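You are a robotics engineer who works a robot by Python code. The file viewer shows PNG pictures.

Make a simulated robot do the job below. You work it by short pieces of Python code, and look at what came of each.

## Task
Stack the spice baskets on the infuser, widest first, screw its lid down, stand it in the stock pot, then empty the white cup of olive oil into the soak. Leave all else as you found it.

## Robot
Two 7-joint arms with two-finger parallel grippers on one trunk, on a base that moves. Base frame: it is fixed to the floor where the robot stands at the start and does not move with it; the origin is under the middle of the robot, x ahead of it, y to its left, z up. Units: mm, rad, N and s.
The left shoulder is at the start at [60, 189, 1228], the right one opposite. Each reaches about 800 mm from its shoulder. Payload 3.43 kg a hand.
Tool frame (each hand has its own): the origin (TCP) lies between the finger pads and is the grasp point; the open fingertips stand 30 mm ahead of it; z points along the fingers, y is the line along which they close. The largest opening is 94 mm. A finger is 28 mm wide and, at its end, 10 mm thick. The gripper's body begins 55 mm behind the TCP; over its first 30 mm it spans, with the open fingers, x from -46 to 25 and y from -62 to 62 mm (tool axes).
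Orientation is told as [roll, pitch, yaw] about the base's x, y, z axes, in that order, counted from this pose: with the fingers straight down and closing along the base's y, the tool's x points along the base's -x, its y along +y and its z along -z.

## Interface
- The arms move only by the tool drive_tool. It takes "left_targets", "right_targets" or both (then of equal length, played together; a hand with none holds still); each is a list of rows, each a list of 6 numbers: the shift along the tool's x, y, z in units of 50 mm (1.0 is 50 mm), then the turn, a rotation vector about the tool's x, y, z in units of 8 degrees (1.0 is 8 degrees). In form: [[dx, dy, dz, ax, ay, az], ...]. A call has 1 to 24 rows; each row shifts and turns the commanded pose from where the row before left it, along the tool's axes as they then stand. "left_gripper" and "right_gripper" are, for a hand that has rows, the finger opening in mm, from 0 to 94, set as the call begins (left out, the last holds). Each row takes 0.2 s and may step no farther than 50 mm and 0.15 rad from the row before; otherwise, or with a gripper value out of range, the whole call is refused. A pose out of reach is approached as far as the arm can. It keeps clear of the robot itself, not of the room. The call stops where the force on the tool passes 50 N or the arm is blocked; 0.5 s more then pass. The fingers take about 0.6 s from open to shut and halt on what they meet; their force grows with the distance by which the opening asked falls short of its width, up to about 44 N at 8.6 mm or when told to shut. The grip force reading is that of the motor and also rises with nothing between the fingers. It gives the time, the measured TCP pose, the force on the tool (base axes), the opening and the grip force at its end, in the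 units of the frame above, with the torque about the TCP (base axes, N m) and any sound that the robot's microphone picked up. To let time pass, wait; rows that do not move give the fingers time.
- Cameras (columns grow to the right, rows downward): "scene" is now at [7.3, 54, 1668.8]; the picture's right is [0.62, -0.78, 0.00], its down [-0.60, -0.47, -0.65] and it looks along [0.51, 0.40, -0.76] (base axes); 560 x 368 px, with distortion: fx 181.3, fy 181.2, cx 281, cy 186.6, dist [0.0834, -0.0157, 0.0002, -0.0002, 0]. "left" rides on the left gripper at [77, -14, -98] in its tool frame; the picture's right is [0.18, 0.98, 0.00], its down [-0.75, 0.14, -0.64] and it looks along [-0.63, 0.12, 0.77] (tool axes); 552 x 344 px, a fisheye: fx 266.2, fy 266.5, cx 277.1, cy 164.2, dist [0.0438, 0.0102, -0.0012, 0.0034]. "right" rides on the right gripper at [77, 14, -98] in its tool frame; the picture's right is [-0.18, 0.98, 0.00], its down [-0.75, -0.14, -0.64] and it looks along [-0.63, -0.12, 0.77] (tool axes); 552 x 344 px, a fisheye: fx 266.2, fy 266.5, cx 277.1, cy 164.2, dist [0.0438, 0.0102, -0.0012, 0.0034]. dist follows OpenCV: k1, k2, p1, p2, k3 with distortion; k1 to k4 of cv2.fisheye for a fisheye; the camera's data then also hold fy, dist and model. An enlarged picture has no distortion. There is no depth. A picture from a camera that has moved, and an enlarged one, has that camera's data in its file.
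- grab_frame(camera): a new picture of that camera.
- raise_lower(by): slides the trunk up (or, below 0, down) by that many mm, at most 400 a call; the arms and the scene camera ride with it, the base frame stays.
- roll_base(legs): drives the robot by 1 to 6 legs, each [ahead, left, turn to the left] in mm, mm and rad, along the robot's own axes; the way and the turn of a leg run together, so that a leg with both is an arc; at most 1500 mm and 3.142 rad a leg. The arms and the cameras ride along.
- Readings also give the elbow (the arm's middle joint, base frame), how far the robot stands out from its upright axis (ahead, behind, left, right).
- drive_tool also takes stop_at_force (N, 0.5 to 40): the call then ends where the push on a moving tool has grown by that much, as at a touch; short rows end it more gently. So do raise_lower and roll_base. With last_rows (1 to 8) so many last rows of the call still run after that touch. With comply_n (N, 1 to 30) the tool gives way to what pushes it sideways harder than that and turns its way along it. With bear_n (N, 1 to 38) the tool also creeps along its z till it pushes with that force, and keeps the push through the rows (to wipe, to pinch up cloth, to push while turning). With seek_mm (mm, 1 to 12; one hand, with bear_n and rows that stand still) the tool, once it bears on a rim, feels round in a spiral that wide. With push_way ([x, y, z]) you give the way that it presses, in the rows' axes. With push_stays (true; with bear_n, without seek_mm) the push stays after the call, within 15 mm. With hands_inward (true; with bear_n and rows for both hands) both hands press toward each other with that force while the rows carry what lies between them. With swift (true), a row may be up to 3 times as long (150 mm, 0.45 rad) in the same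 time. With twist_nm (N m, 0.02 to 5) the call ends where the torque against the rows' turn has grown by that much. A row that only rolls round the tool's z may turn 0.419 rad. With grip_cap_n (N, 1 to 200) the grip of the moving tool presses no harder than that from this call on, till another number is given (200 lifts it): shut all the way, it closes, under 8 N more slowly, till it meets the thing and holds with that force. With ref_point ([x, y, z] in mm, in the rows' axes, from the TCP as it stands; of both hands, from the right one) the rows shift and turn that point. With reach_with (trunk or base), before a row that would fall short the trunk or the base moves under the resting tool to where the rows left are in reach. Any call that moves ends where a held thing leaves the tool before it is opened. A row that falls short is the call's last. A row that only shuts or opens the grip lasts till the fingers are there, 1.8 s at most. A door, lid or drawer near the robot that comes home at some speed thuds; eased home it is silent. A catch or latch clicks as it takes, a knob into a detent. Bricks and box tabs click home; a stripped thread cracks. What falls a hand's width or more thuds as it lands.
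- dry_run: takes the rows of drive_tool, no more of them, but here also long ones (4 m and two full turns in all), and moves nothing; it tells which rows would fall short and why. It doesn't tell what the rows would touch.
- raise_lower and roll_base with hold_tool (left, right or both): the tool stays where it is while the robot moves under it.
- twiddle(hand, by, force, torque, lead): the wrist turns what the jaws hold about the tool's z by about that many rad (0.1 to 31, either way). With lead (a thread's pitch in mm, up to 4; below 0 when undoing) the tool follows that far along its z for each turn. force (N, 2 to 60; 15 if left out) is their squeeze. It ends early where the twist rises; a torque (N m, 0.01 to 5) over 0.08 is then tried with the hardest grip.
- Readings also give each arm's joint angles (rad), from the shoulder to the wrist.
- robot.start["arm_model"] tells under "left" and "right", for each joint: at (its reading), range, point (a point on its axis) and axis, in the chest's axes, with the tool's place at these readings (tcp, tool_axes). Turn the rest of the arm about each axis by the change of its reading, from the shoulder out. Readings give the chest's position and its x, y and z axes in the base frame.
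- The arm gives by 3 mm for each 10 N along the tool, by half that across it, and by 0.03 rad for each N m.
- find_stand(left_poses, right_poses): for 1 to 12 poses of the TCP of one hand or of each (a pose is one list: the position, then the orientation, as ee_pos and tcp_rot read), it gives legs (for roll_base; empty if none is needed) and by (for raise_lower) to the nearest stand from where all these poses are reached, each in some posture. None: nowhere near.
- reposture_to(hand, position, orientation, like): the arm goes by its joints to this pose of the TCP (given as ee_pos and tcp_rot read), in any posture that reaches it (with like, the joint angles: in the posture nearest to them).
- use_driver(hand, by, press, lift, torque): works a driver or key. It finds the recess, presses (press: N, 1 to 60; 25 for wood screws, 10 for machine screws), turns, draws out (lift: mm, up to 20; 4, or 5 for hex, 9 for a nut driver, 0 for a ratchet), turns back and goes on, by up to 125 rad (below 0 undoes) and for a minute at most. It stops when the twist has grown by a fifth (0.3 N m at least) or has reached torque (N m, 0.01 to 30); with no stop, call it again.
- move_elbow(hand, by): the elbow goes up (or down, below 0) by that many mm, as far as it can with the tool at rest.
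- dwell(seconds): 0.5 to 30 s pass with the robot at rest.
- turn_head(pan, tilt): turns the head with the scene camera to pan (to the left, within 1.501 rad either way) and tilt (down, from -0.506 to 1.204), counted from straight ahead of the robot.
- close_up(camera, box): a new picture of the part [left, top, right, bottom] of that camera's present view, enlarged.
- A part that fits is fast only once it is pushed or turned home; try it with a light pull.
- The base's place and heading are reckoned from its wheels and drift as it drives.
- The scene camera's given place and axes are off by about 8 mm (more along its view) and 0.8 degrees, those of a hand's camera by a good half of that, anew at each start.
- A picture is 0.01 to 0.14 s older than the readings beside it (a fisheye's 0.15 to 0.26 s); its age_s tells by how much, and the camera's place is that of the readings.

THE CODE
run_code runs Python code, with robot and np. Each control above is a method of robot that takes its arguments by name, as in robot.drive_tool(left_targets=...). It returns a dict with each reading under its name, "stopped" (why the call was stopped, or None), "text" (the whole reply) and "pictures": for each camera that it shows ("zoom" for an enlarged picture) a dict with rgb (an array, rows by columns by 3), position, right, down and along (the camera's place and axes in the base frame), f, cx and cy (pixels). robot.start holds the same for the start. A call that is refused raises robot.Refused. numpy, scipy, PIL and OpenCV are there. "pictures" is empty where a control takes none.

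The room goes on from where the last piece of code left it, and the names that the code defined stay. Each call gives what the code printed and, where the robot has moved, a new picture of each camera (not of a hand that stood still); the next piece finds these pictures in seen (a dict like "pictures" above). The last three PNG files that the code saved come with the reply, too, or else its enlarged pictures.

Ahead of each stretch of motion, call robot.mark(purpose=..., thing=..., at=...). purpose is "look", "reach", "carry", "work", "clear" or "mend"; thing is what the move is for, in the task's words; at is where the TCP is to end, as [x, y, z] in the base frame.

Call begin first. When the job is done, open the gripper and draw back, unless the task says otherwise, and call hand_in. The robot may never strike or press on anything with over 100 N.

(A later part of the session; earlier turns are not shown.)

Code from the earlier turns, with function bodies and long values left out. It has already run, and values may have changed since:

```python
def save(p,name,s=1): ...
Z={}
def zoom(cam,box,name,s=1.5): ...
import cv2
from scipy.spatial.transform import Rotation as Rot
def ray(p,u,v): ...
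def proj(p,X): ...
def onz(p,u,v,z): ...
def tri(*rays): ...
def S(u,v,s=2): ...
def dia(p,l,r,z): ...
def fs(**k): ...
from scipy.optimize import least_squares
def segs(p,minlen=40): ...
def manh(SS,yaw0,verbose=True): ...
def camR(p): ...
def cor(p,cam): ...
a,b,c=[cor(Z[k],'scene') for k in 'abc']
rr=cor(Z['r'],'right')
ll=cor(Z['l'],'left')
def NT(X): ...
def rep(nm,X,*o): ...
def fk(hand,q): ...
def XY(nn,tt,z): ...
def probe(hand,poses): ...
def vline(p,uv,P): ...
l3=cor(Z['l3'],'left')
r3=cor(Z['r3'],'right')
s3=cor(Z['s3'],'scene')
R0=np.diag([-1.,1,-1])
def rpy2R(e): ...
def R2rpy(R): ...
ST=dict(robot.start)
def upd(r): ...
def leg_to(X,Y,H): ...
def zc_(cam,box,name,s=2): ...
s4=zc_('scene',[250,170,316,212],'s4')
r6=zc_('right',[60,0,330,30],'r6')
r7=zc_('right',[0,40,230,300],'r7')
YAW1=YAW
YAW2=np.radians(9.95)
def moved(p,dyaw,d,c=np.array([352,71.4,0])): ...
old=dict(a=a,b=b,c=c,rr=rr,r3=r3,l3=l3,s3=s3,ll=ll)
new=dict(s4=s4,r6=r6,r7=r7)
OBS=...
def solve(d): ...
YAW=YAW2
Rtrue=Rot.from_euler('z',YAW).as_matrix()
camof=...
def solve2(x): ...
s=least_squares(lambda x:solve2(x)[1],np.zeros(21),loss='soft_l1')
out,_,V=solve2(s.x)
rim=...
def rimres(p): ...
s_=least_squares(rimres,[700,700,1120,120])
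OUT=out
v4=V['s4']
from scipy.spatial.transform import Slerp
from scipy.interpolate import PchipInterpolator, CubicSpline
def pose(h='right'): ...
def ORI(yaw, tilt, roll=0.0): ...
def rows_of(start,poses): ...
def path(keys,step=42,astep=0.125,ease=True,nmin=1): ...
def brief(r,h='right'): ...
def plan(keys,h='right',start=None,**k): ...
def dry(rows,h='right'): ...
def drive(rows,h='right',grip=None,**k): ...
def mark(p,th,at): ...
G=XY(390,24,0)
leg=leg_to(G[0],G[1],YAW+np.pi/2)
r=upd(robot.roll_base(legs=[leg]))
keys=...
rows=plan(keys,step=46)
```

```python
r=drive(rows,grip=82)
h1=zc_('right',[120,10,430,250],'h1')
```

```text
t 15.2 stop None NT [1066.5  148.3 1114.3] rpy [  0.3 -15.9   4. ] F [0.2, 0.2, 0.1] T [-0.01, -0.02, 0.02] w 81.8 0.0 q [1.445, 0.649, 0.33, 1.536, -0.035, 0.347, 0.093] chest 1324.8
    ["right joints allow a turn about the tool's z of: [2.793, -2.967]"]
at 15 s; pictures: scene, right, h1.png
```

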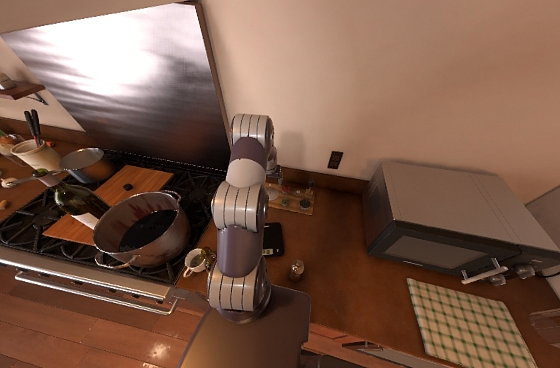

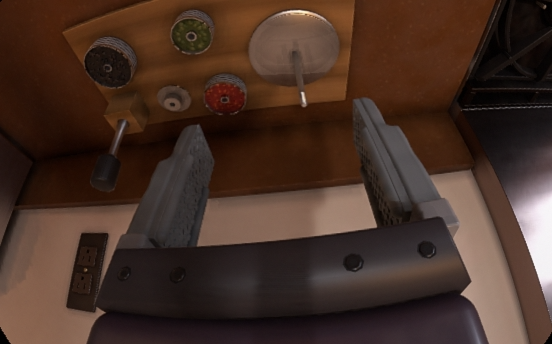

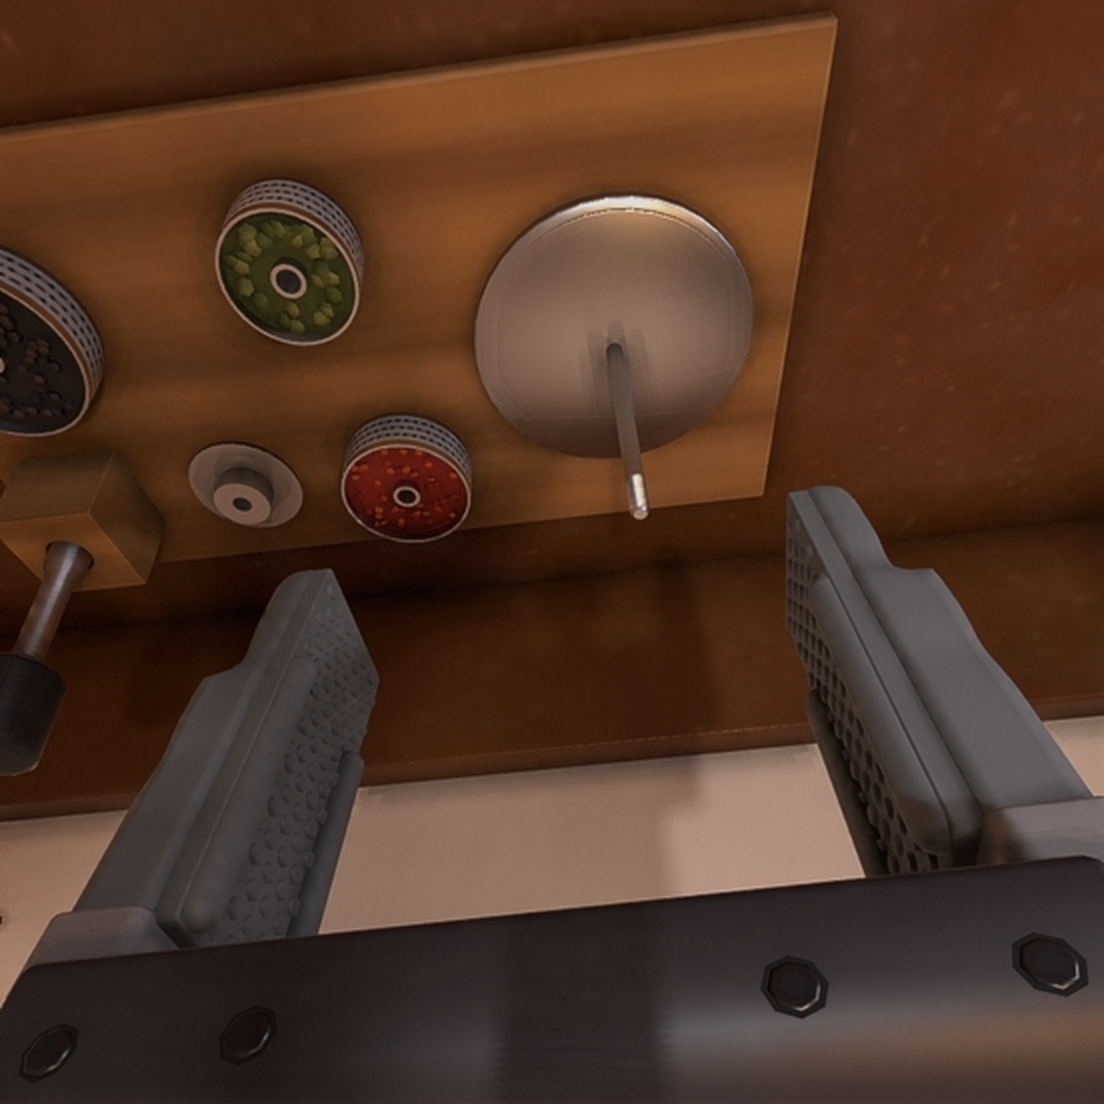

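```python
h1b=zc_('right',[70,10,250,130],'h1b')
h1c=zc_('right',[240,5,350,115],'h1c')
s5=zc_('scene',[80,175,230,290],'s5')
```

```text
at 15 s; pictures: h1b.png, h1c.png, s5.png
```

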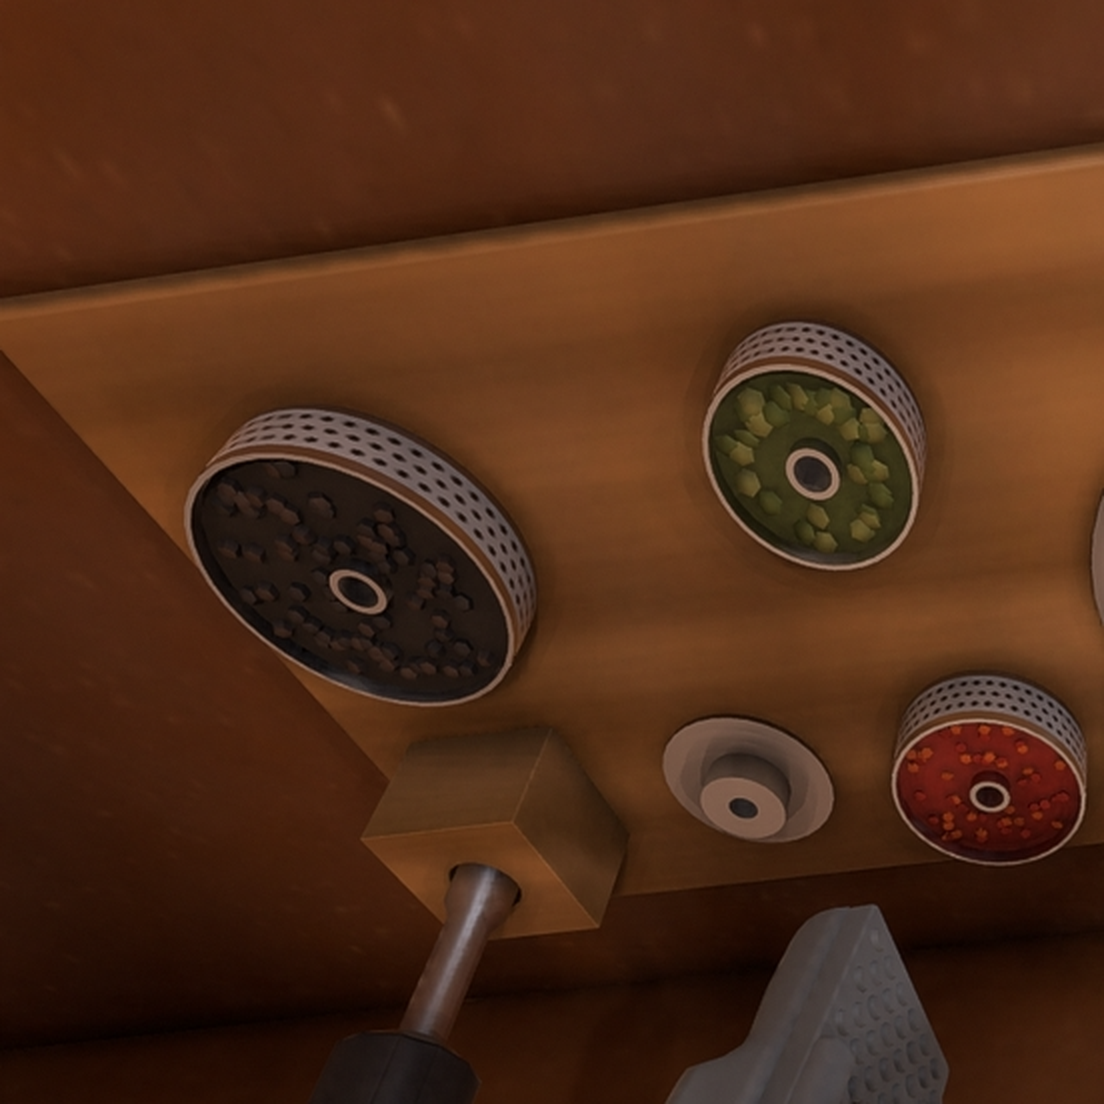

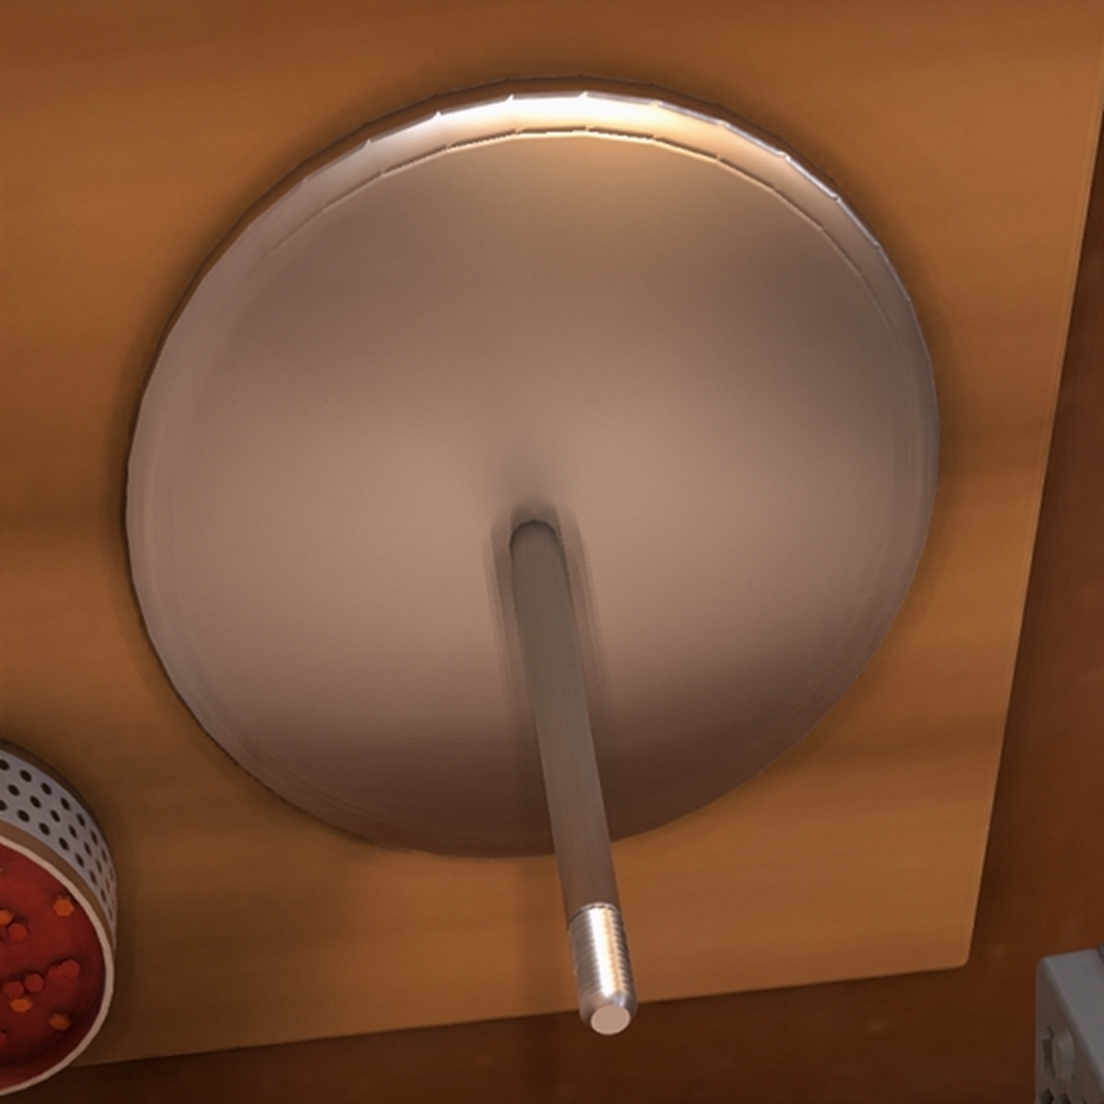

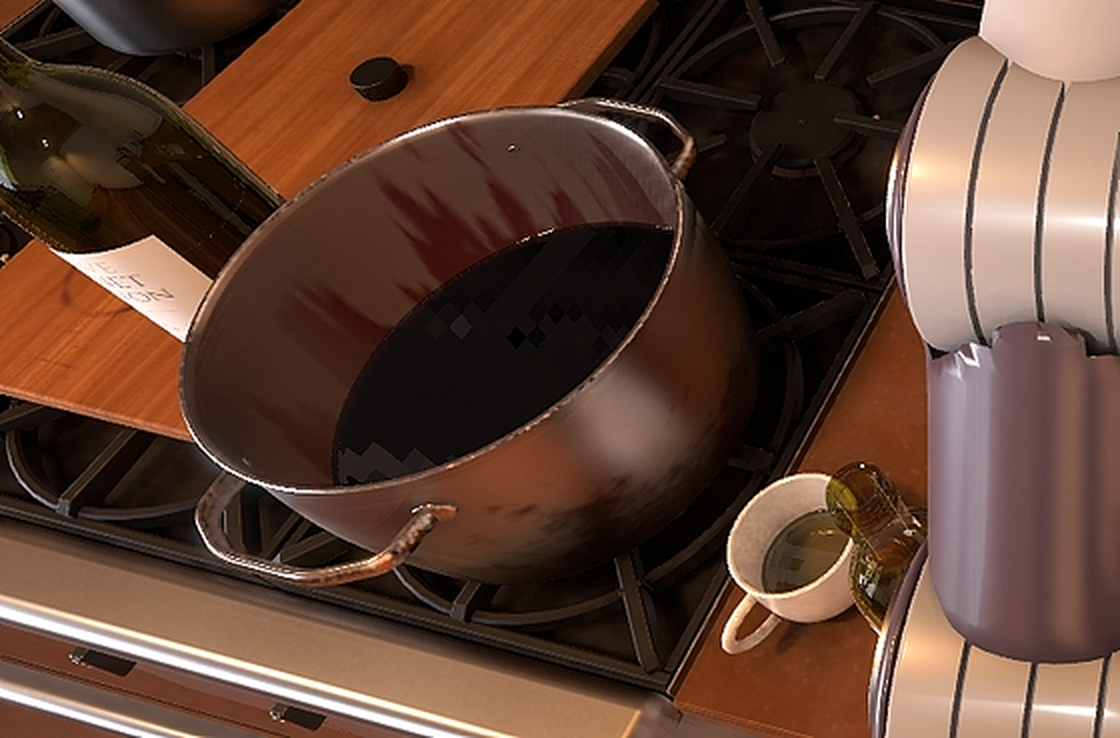

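```python
for k,p,q in [('black',h1b,(358,591)),('green',h1b,(812,473)),('red',h1b,(990,796)),('lid',h1b,(743,808)),('post top',h1c,(610,1019)),('post foot',h1c,(533,543)),('bc1',h1,(836,17)),('bc2',h1c,(967,963))]:
    o=OBS[k][1];X,e=tri(ray(p,*S(*q)),ray(V[o[0]],*S(*o[1:])));print(k,NT(X),e,'on z',NT(onz(p,*S(*q),OUT[k][0][2])))
def totool(p,ps):
    P_,R_=ps;q=dict(p);q['position']=R_.T@(p['position']-P_)
    for k in ('right','down','along'): q[k]=R_.T@p[k]
    return q
ps1=pose();h1t=totool(h1,ps1);print(h1t['position'])
def ony(p,u,v,y):
    o,d=ray(p,u,v);return o+d*(y-o[1])/d[1]
w=81.8/2
for nm,l,r_ in [('near tip corner',(331,570),(789,493)),('far tip corner',(379,678),(787,622))]:
    print(nm,ony(h1t,*S(*l),-w),ony(h1t,*S(*r_),w))
f1=zc_('right',[165,105,235,185],'f1');f2=zc_('right',[335,85,405,165],'f2')
```

```text
black [1089.   -32.6  950.7] [1.6, 1.6] on z [1095.4  -40.7  942. ]
green [1077.4   73.2  950.4] [1.6, 1.6] on z [1083.7   68.8  940.6]
red [1164.1   85.8  952.1] [1.6, 1.6] on z [1176.3   81.9  940.2]
lid [1165.6   16.4  943.8] [1.4, 1.4] on z [1177.2    9.1  932.1]
post top [1113.1  170.1 1030.8] [1.1, 1.1] on z [1133.5  172.3 1011.1]
post foot [1127.9  173.1  929. ] [1.9, 1.9] on z [1130.8  172.1  927.1]
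bc1 [1042.9  238.4  921.2] [0.4, 0.4] on z [1043.2  238.4  919.9]
bc2 [1098.2  198.8 1045.9] [0.5, 0.5] on z [1218.5  238.8  919. ]
[ 77.9  14.2 -99. ]
near tip corner [ 12.  -40.9  22.8] [15.9 40.9 16.4]
far tip corner [-14.7 -40.9  23.2] [-10.5  40.9  16.7]
at 15 s; pictures: f1.png, f2.png
```

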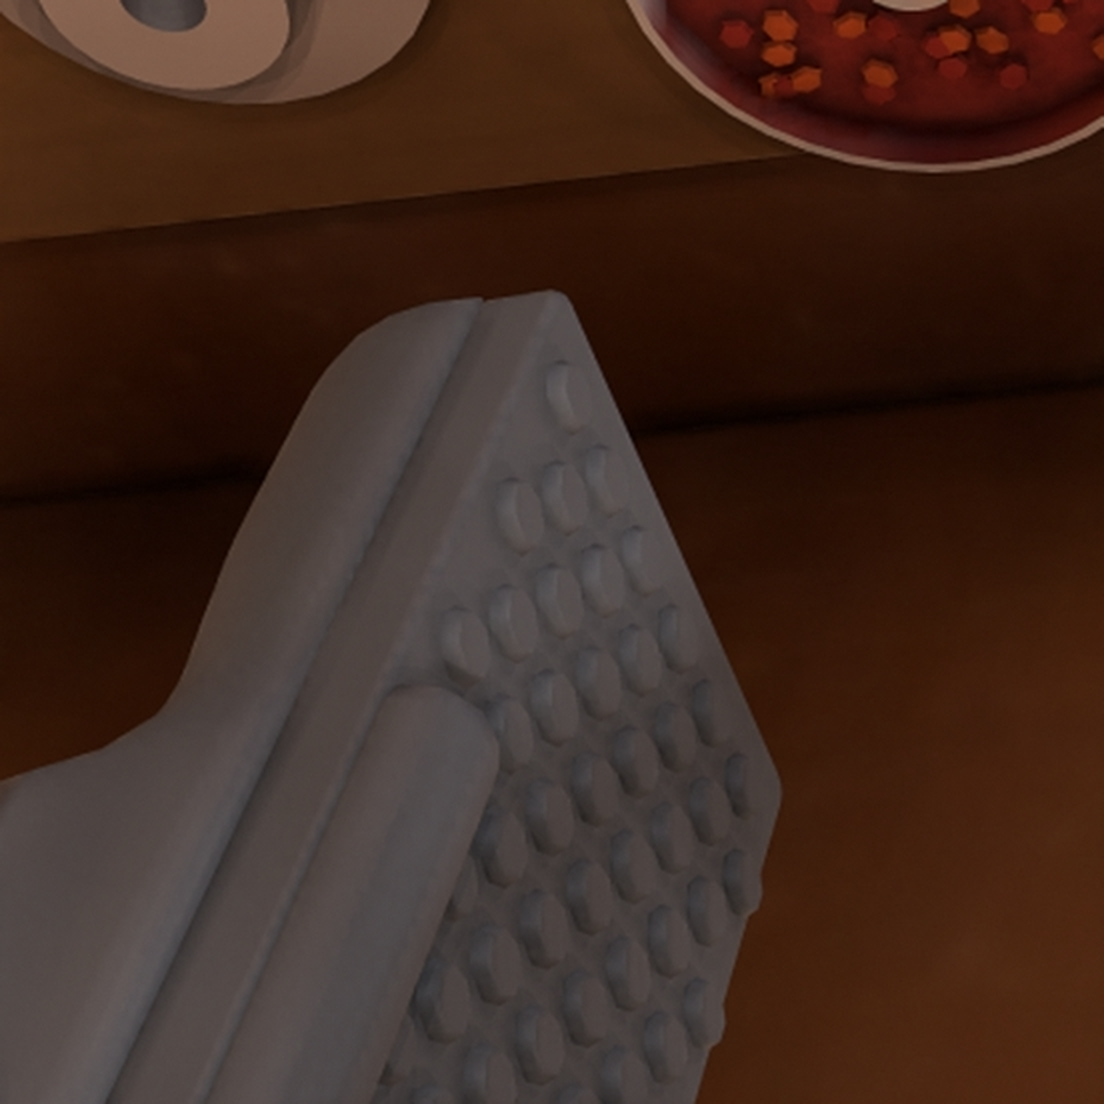

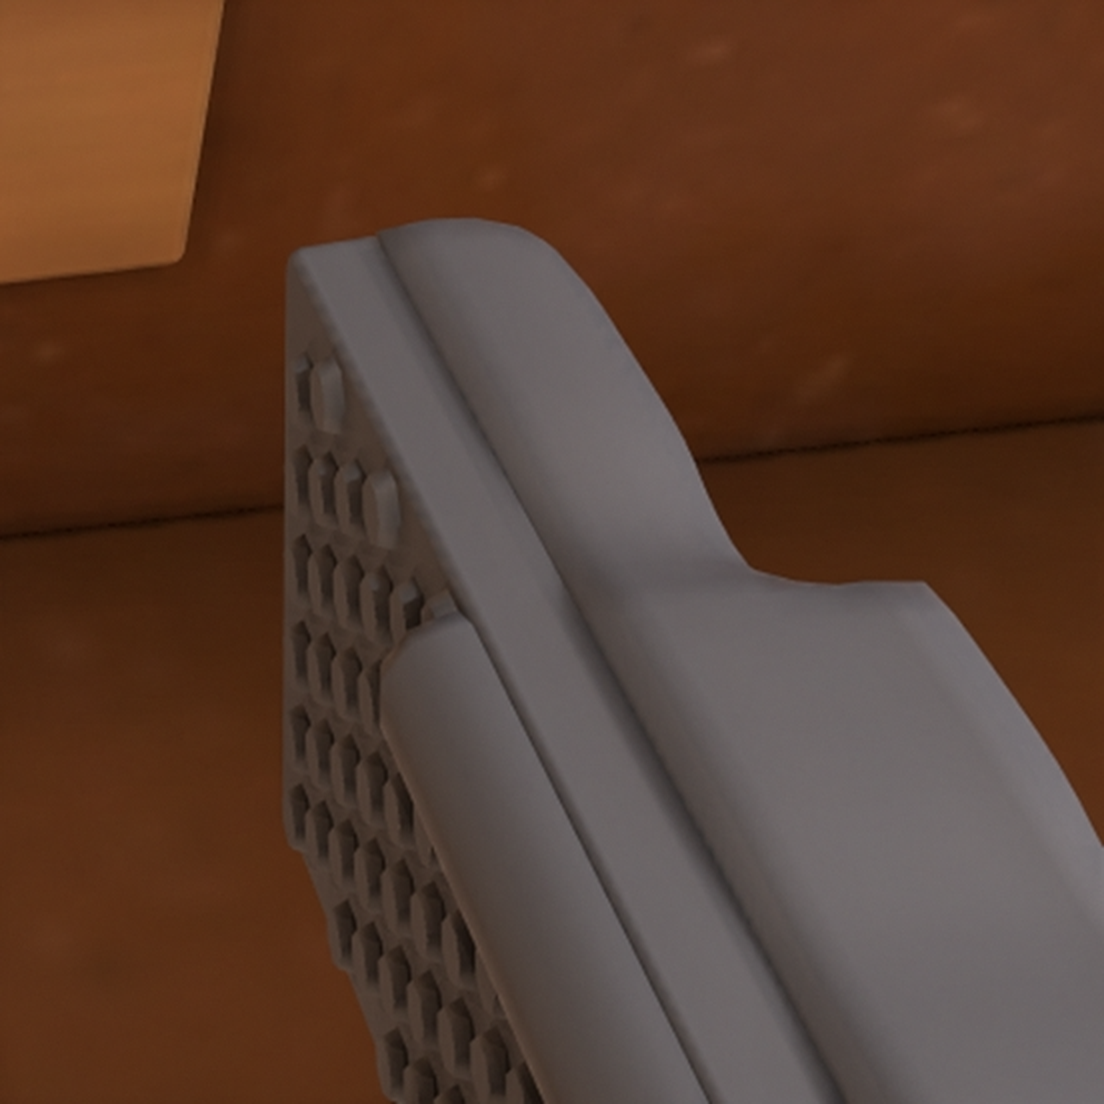

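```python
RG=ORI(0,16)
def tcp_for(G,R,g=(0,0,24.)): return np.array(G)-R@np.array(g)
rows=plan([(XY(1075,20,1070),ORI(1,16)),(tcp_for(XY(1090,-37,992),RG),RG)],step=40)
r=drive(rows,grip=78);ps2=pose()
h2=zc_('right',[190,10,350,170],'h2');h2b=zc_('right',[330,0,552,200],'h2b')
```

```text
t 17.8 stop None NT [1083.2  -35.8 1020. ] rpy [ -0.2 -16.3   0.2] F [0.9, 0.9, 0.5] T [0.0, 0.01, 0.0] w 77.9 0.2 q [1.843, 0.935, 0.365, 1.281, 0.251, 0.29, -0.501] chest 1325.4
    ["right joints allow a turn about the tool's z of: [3.491, -2.443]"]
at 18 s; pictures: scene, right, h2.png, h2b.png
```

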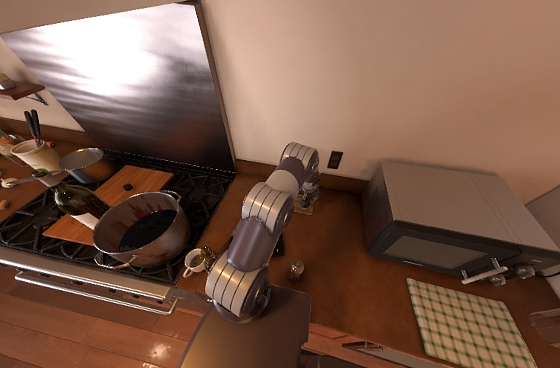

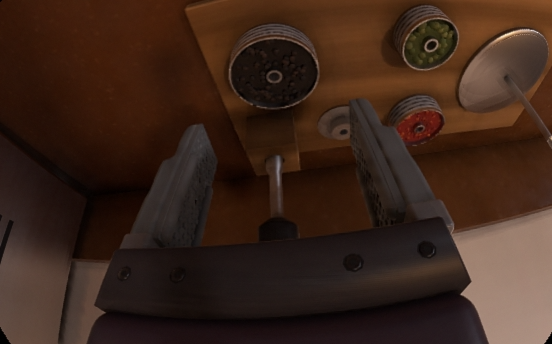

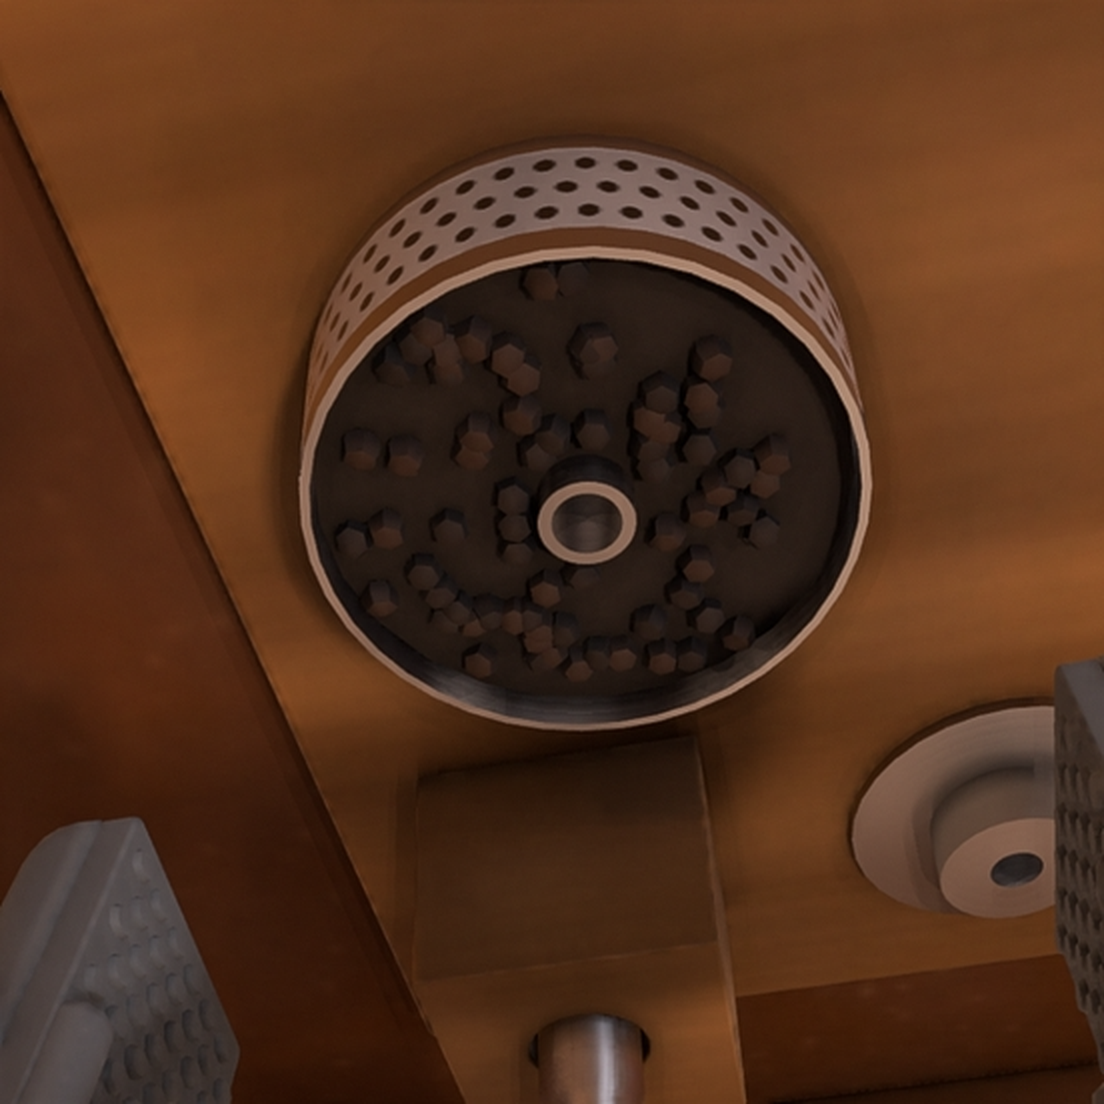

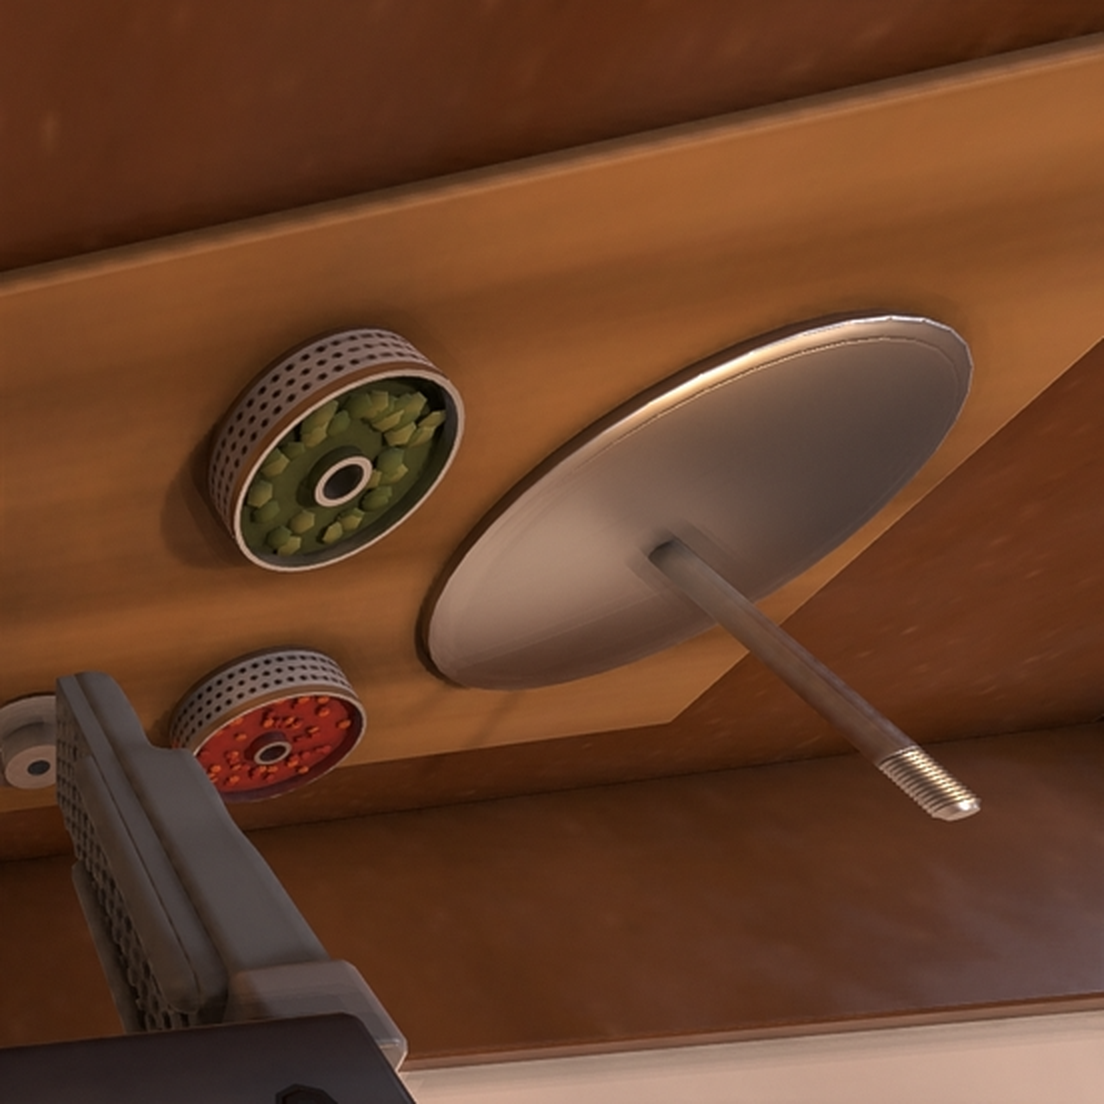

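```python
g=robot.grab_frame(camera='right');print(g['text'])
print(h2['position'],totool(h2,ps2)['position'])
PT={}
for k,o1,o2 in [('black',(h1b,358,591),(h2,587,522)),('green',(h1b,812,473),(h2b,343,481)),('red',(h1b,990,796),(h2b,273,753)),('lid',(h1b,743,808),(h2,1016,869)),('post top',(h1c,610,1019),(h2b,966,812)),('post foot',(h1c,533,543),(h2b,665,554)),('bc2',(h1c,967,963),(h2b,671,722)),('blk',(h1b,514,822),(h2,716,941)),('thread end',(h1c,594,925),(h2b,897,762))]:
    X,e=tri(*[ray(p,*S(u,v)) for p,u,v in (o1,o2)]);PT[k]=X;print(k,NT(X),e)
zb=PT['black'][2]
print('black d',dia(h2,(300,490),(873,490),zb),'hole',dia(h2,(552,522),(622,522),zb),'post d',dia(h1c,(567,925),(622,918),PT['thread end'][2]),'lid hole',dia(h2,(990,872),(1043,865),PT['lid'][2]))
print('black bottom',vline(h2,S(585,134),onz(h2,*S(587,246),zb)))
print('lid flange',dia(h1b,(663,765),(834,795),PT['lid'][2]-10))
f3=zc_('right',[170,105,240,185],'f3');f4=zc_('right',[330,85,400,165],'f4')
```

```text
taken
[ 973.4  148.8 1092.4] [ 74.4  14.1 -97.3]
black [1092.4  -35.3  949.8] [1.0, 1.0]
green [1080.5   71.5  949.5] [1.0, 1.0]
red [1169.3   84.3  949.8] [1.0, 1.0]
lid [1170.    14.1  942. ] [0.9, 0.9]
post top [1125.7  171.3 1020.2] [0.6, 0.6]
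post foot [1126.1  171.2  936.6] [1.2, 1.2]
bc2 [1210.1  235.6  929.2] [0.9, 0.9]
blk [1145.5  -28.8  966.5] [0.9, 0.9]
thread end [1126.2  171.1 1006.3] [1.3, 1.3]
black d 59.63618727971052 hole 7.429465567010835 post d 5.7904412256160835 lid hole 7.577176422324914
black bottom (np.float64(930.0352832370947), [0.3, 0.3])
lid flange 44.85592100093564
at 18 s; pictures: f3.png, f4.png
```

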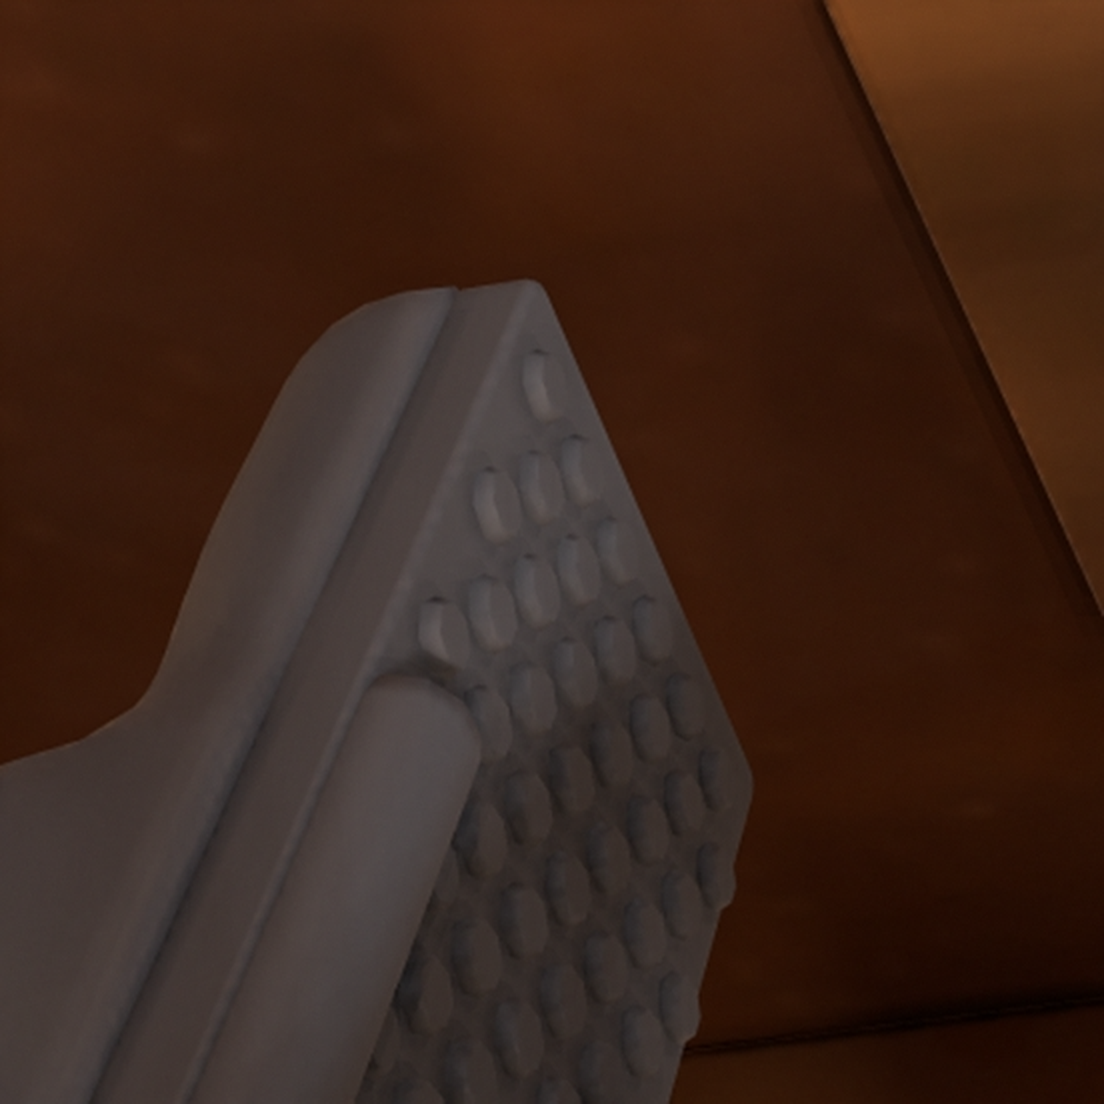

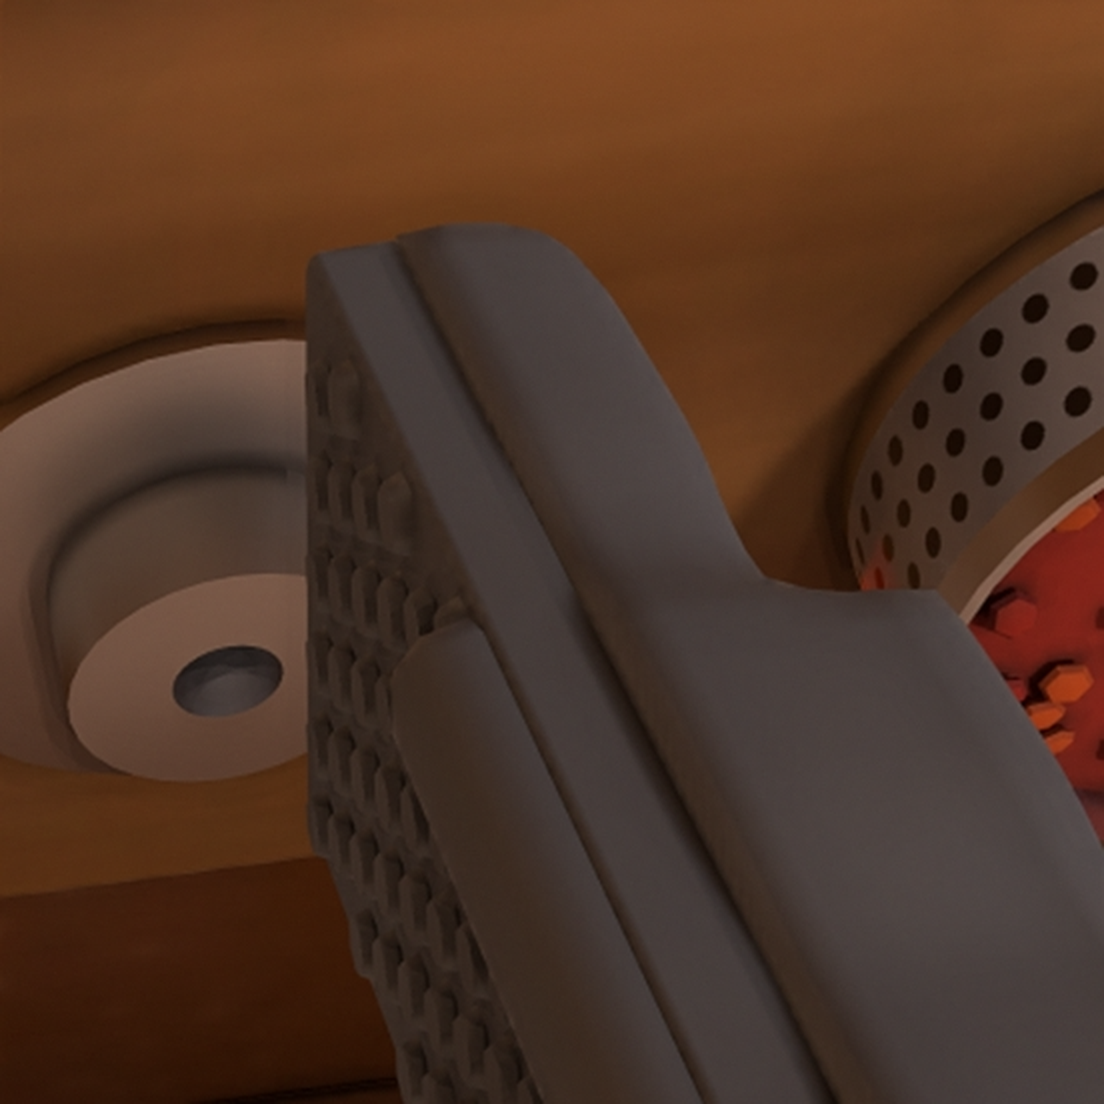

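```python
from scipy.ndimage import map_coordinates, gaussian_filter
RCT=camR(totool(cor(robot.start['pictures']['right'],'right'),(np.array(robot.start['right_ee_pos']),rpy2R(robot.start['right_tcp_rot']))))
print(np.round(RCT,4).tolist()); print(np.round(camR(h1t),4).tolist()); print(np.round(camR(totool(h2,ps2)),4).tolist())
RCT=Rot.from_matrix(np.array([RCT,camR(h1t),camR(totool(h2,ps2))])).mean().as_matrix()
CAMT=np.array([80,13.1,-93.5])
def tf(p):
    q=dict(p);q['position']=CAMT.copy();q['right'],q['down'],q['along']=RCT.T;return q
def campose(p):
    R=camR(p)@RCT.T; R=Rot.from_matrix(R).as_matrix(); return p['position']-R@np.array([77,14,-98.]),R
for nm,l,r_,fl,fr,w in [('near',(560,293),(293,252),f1,f2,82),('far',(781,790),(285,835),f1,f2,82),('near',(535,281),(313,256),f3,f4,78),('far',(753,780),(308,845),f3,f4,78)]:
    print(nm,ony(tf(fl),*S(*l),-w/2-1.3),ony(tf(fr),*S(*r_),w/2+1.3))
def basis(nv):
    e1=np.cross(nv,[0,1,0.]);e1/=np.linalg.norm(e1);return e1,np.cross(nv,e1)
def ringpts(p,C,nv,r,span,N=72,mode='ridge',keep=None):
    g=gaussian_filter(p['rgb'].astype(float)[...,1],0.7);e1,e2=basis(nv);out=[]
    for th in np.linspace(0,2*np.pi,N,endpoint=False):
        u=np.cos(th)*e1+np.sin(th)*e2
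        if keep and not keep(u): continue
        rr_=r+np.linspace(-span,span,81);uv=proj(p,C+rr_[:,None]*u)
        if uv.min()<1 or uv[:,0].max()>g.shape[1]-2 or uv[:,1].max()>g.shape[0]-2: continue
        v=map_coordinates(g,[uv[:,1],uv[:,0]],order=1)
        if mode=='ridge':
            k=max(2,int(1.0/(2*span/80)));vv=np.pad(v,k,'edge');sc_=v-np.maximum(vv[:-2*k],vv[2*k:])
        elif mode=='up': sc_=np.gradient(v)
        elif mode=='down': sc_=-np.gradient(v)
        else: sc_=np.abs(np.gradient(v))
        i=sc_.argmax()
        if 2<i<78: out.append(uv[i])
    return out
def fitring(p,C,nv,rings,free_n=False,free_r=False,spans=(3,1.5,1.0),show=None):
    C=np.array(C,float);nv=np.array(nv,float);rs=[r[0] for r in rings]
    for sp in spans:
        pts=[ringpts(p,C+nv*r[1],nv,rs[i],min(sp,r[0]*.45),mode=r[2],keep=r[3] if len(r)>3 else None) for i,r in enumerate(rings)]
        D=[np.array([ray(p,*q)[1] for q in P_]) for P_ in pts];o=np.array(p['position']);e1,e2=basis(nv)
        def un(x):
            n2=nv+(x[3]*e1+x[4]*e2)*free_n;return C+x[:3],n2/np.linalg.norm(n2),[rs[i]+(x[5+i] if i>0 else 0) for i in range(len(rs))]
        def res(x):
            C2,n2,r2=un(x);out=[]
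            for d,r,rg in zip(D,r2,rings):
                c2=C2+n2*rg[1];X=o+d*(((c2-o)@n2)/(d@n2))[:,None];out+=list(np.linalg.norm(X-c2,axis=1)-r)
            return np.r_[out,x[3:]*0.01]
        s=least_squares(res,np.zeros(5+len(rs)),loss='cauchy',f_scale=0.12);C,nv,rs=un(s.x)
    if show:
        im=cv2.resize(p['rgb'],None,fx=2,fy=2,interpolation=cv2.INTER_CUBIC);im=np.clip(im*1.4,0,255).astype(np.uint8);e1,e2=basis(nv)
        for r,rg in zip(rs,rings):
            for th in np.linspace(0,6.28,48):
                u,v=(proj(p,C+nv*rg[1]+r*(np.cos(th)*e1+np.sin(th)*e2))[0]+.5)*2-.5;cv2.circle(im,(int(round(u)),int(round(v))),2,(0,255,0),-1)
        save(im,show)
    return C,nv,rs,float(np.median(np.abs(s.fun)))
def onplane(p,uv,C,nv):
    o,d=ray(p,*uv);return o+d*((C-o)@nv)/(d@nv)
Pc,Rc=campose(h2);up=Rc.T@[0,0,1.]
C0=onplane(tf(h2),S(587,522),Rc.T@(PT['black']-[0,0,4.5]-Pc),up)
for fn in (False,True):
    C,nv,rs,e=fitring(tf(h2),C0,up,[(29.3,0,'ridge'),(4.5,0,'ridge')],free_n=fn,show='fit.png');print(C,np.round(nv,3).tolist(),np.round(up,3).tolist(),rs,e,NT(Pc+Rc@C))
print(NT(Pc),np.degrees(R2rpy(Rc))-[0,0,np.degrees(YAW)])
```

```text
[[-0.179, -0.7501, -0.6366], [0.9836, -0.1352, -0.1176], [0.002, -0.6474, 0.7622]]
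[[-0.1783, -0.7517, -0.6348], [0.9838, -0.1369, -0.1142], [-0.0012, -0.6451, 0.7641]]
[[-0.1763, -0.7515, -0.6356], [0.9843, -0.1336, -0.1154], [0.0016, -0.6462, 0.7633]]
near [ 14.2 -42.3  28. ] [10.9 42.3 34.7]
far [-13.1 -42.3  28.4] [-19.4  42.3  34.8]
near [ 14.2 -40.3  28. ] [10.8 40.3 34.9]
far [-13.  -40.3  28.6] [-20.4  40.3  35.8]
[15.6 -0.5 73.1] [-0.281, -0.005, -0.96] [-0.281, -0.005, -0.96] [29.3, np.float64(4.360851888524293)] 0.04942309203862827 [1091.6  -36.5  945.5]
[15.5 -0.5 73.2] [-0.28, -0.003, -0.96] [-0.281, -0.005, -0.96] [29.3, np.float64(4.361314325872741)] 0.0482830232098066 [1091.6  -36.5  945.4]
[1085.9  -35.6 1020. ] [ -0.3 -16.3   0.3]
at 18 s; pictures: fit.png
```

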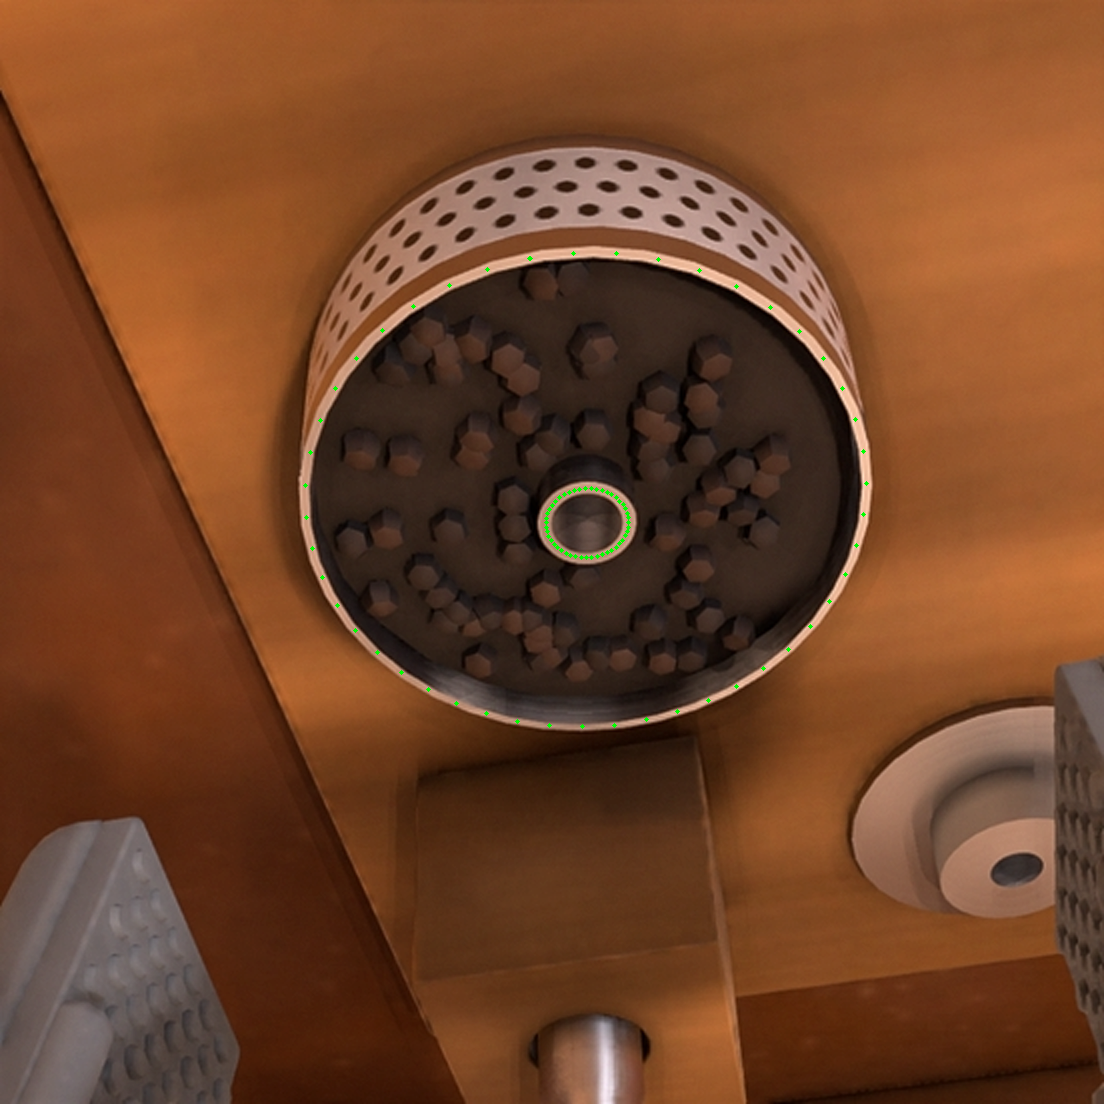

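```python
CAMT=np.array([80.7,14.1,-93.7])
def tmove(d,rv=(0,0,0),w=(1,)):
    w=np.array(w,float)/sum(w);R=np.eye(3);rows=[]
    for a_ in w:
        rows.append([float(v) for v in np.r_[R.T@(np.array(d)*a_)/50,np.array(rv)*a_/8]]);R=R@Rot.from_rotvec(np.radians(np.array(rv)*a_)).as_matrix()
    return rows
STILL=[0.]*6
def look_ring(C0,r,name='g',box=(180,40,380,240),free_n=False,keep=None,show='fit.png',spans=(4,2,1.0,1.0),rings=None):
    p=cor(robot.close_up(camera='right',box=list(box))['pictures']['zoom'],'right');Z[name]=p
    Pc,Rc=campose(p);up=Rc.T@[0,0,1.]
    C,nv,rs,e=fitring(tf(p),C0,up,rings or [(r,0,'ridge',keep),(4.36,0,'ridge')],free_n=free_n,show=show,spans=spans)
    print('tool',C,'tilt err',np.round(np.degrees(nv-up),2).tolist(),'res',round(e,3),'world',NT(Pc+Rc@C),'cam tcp',NT(Pc));return C,nv,p
C=C+[0.7,1.0,-0.2]
GT=np.array([0,0,24.])+7*up
d=C-GT;print(d)
r=drive(tmove(d,w=(2,3,2,1)),grip=74)
C,nv,p=look_ring(GT,29.3)
```

```text
[18.2  0.5 55.7]
t 19.0 stop None NT [1078.2  -34.6  958.4] rpy [ -0.1 -16.3   0.2] F [-0.1, 0.2, -0.5] T [-0.02, 0.0, -0.02] w 74.0 0.1 q [1.843, 1.08, 0.407, 1.173, 0.335, 0.218, -0.588] chest 1325.4
    ["right joints allow a turn about the tool's z of: [3.665, -2.443]"]
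tool [-4.9 -0.4 18.3] tilt err [0.0, 0.0, 0.0] res 0.047 world [1088.   -34.9  943.5] cam tcp [1078.2  -34.5  959.6]
at 19 s; pictures: scene, right, fit.png
```

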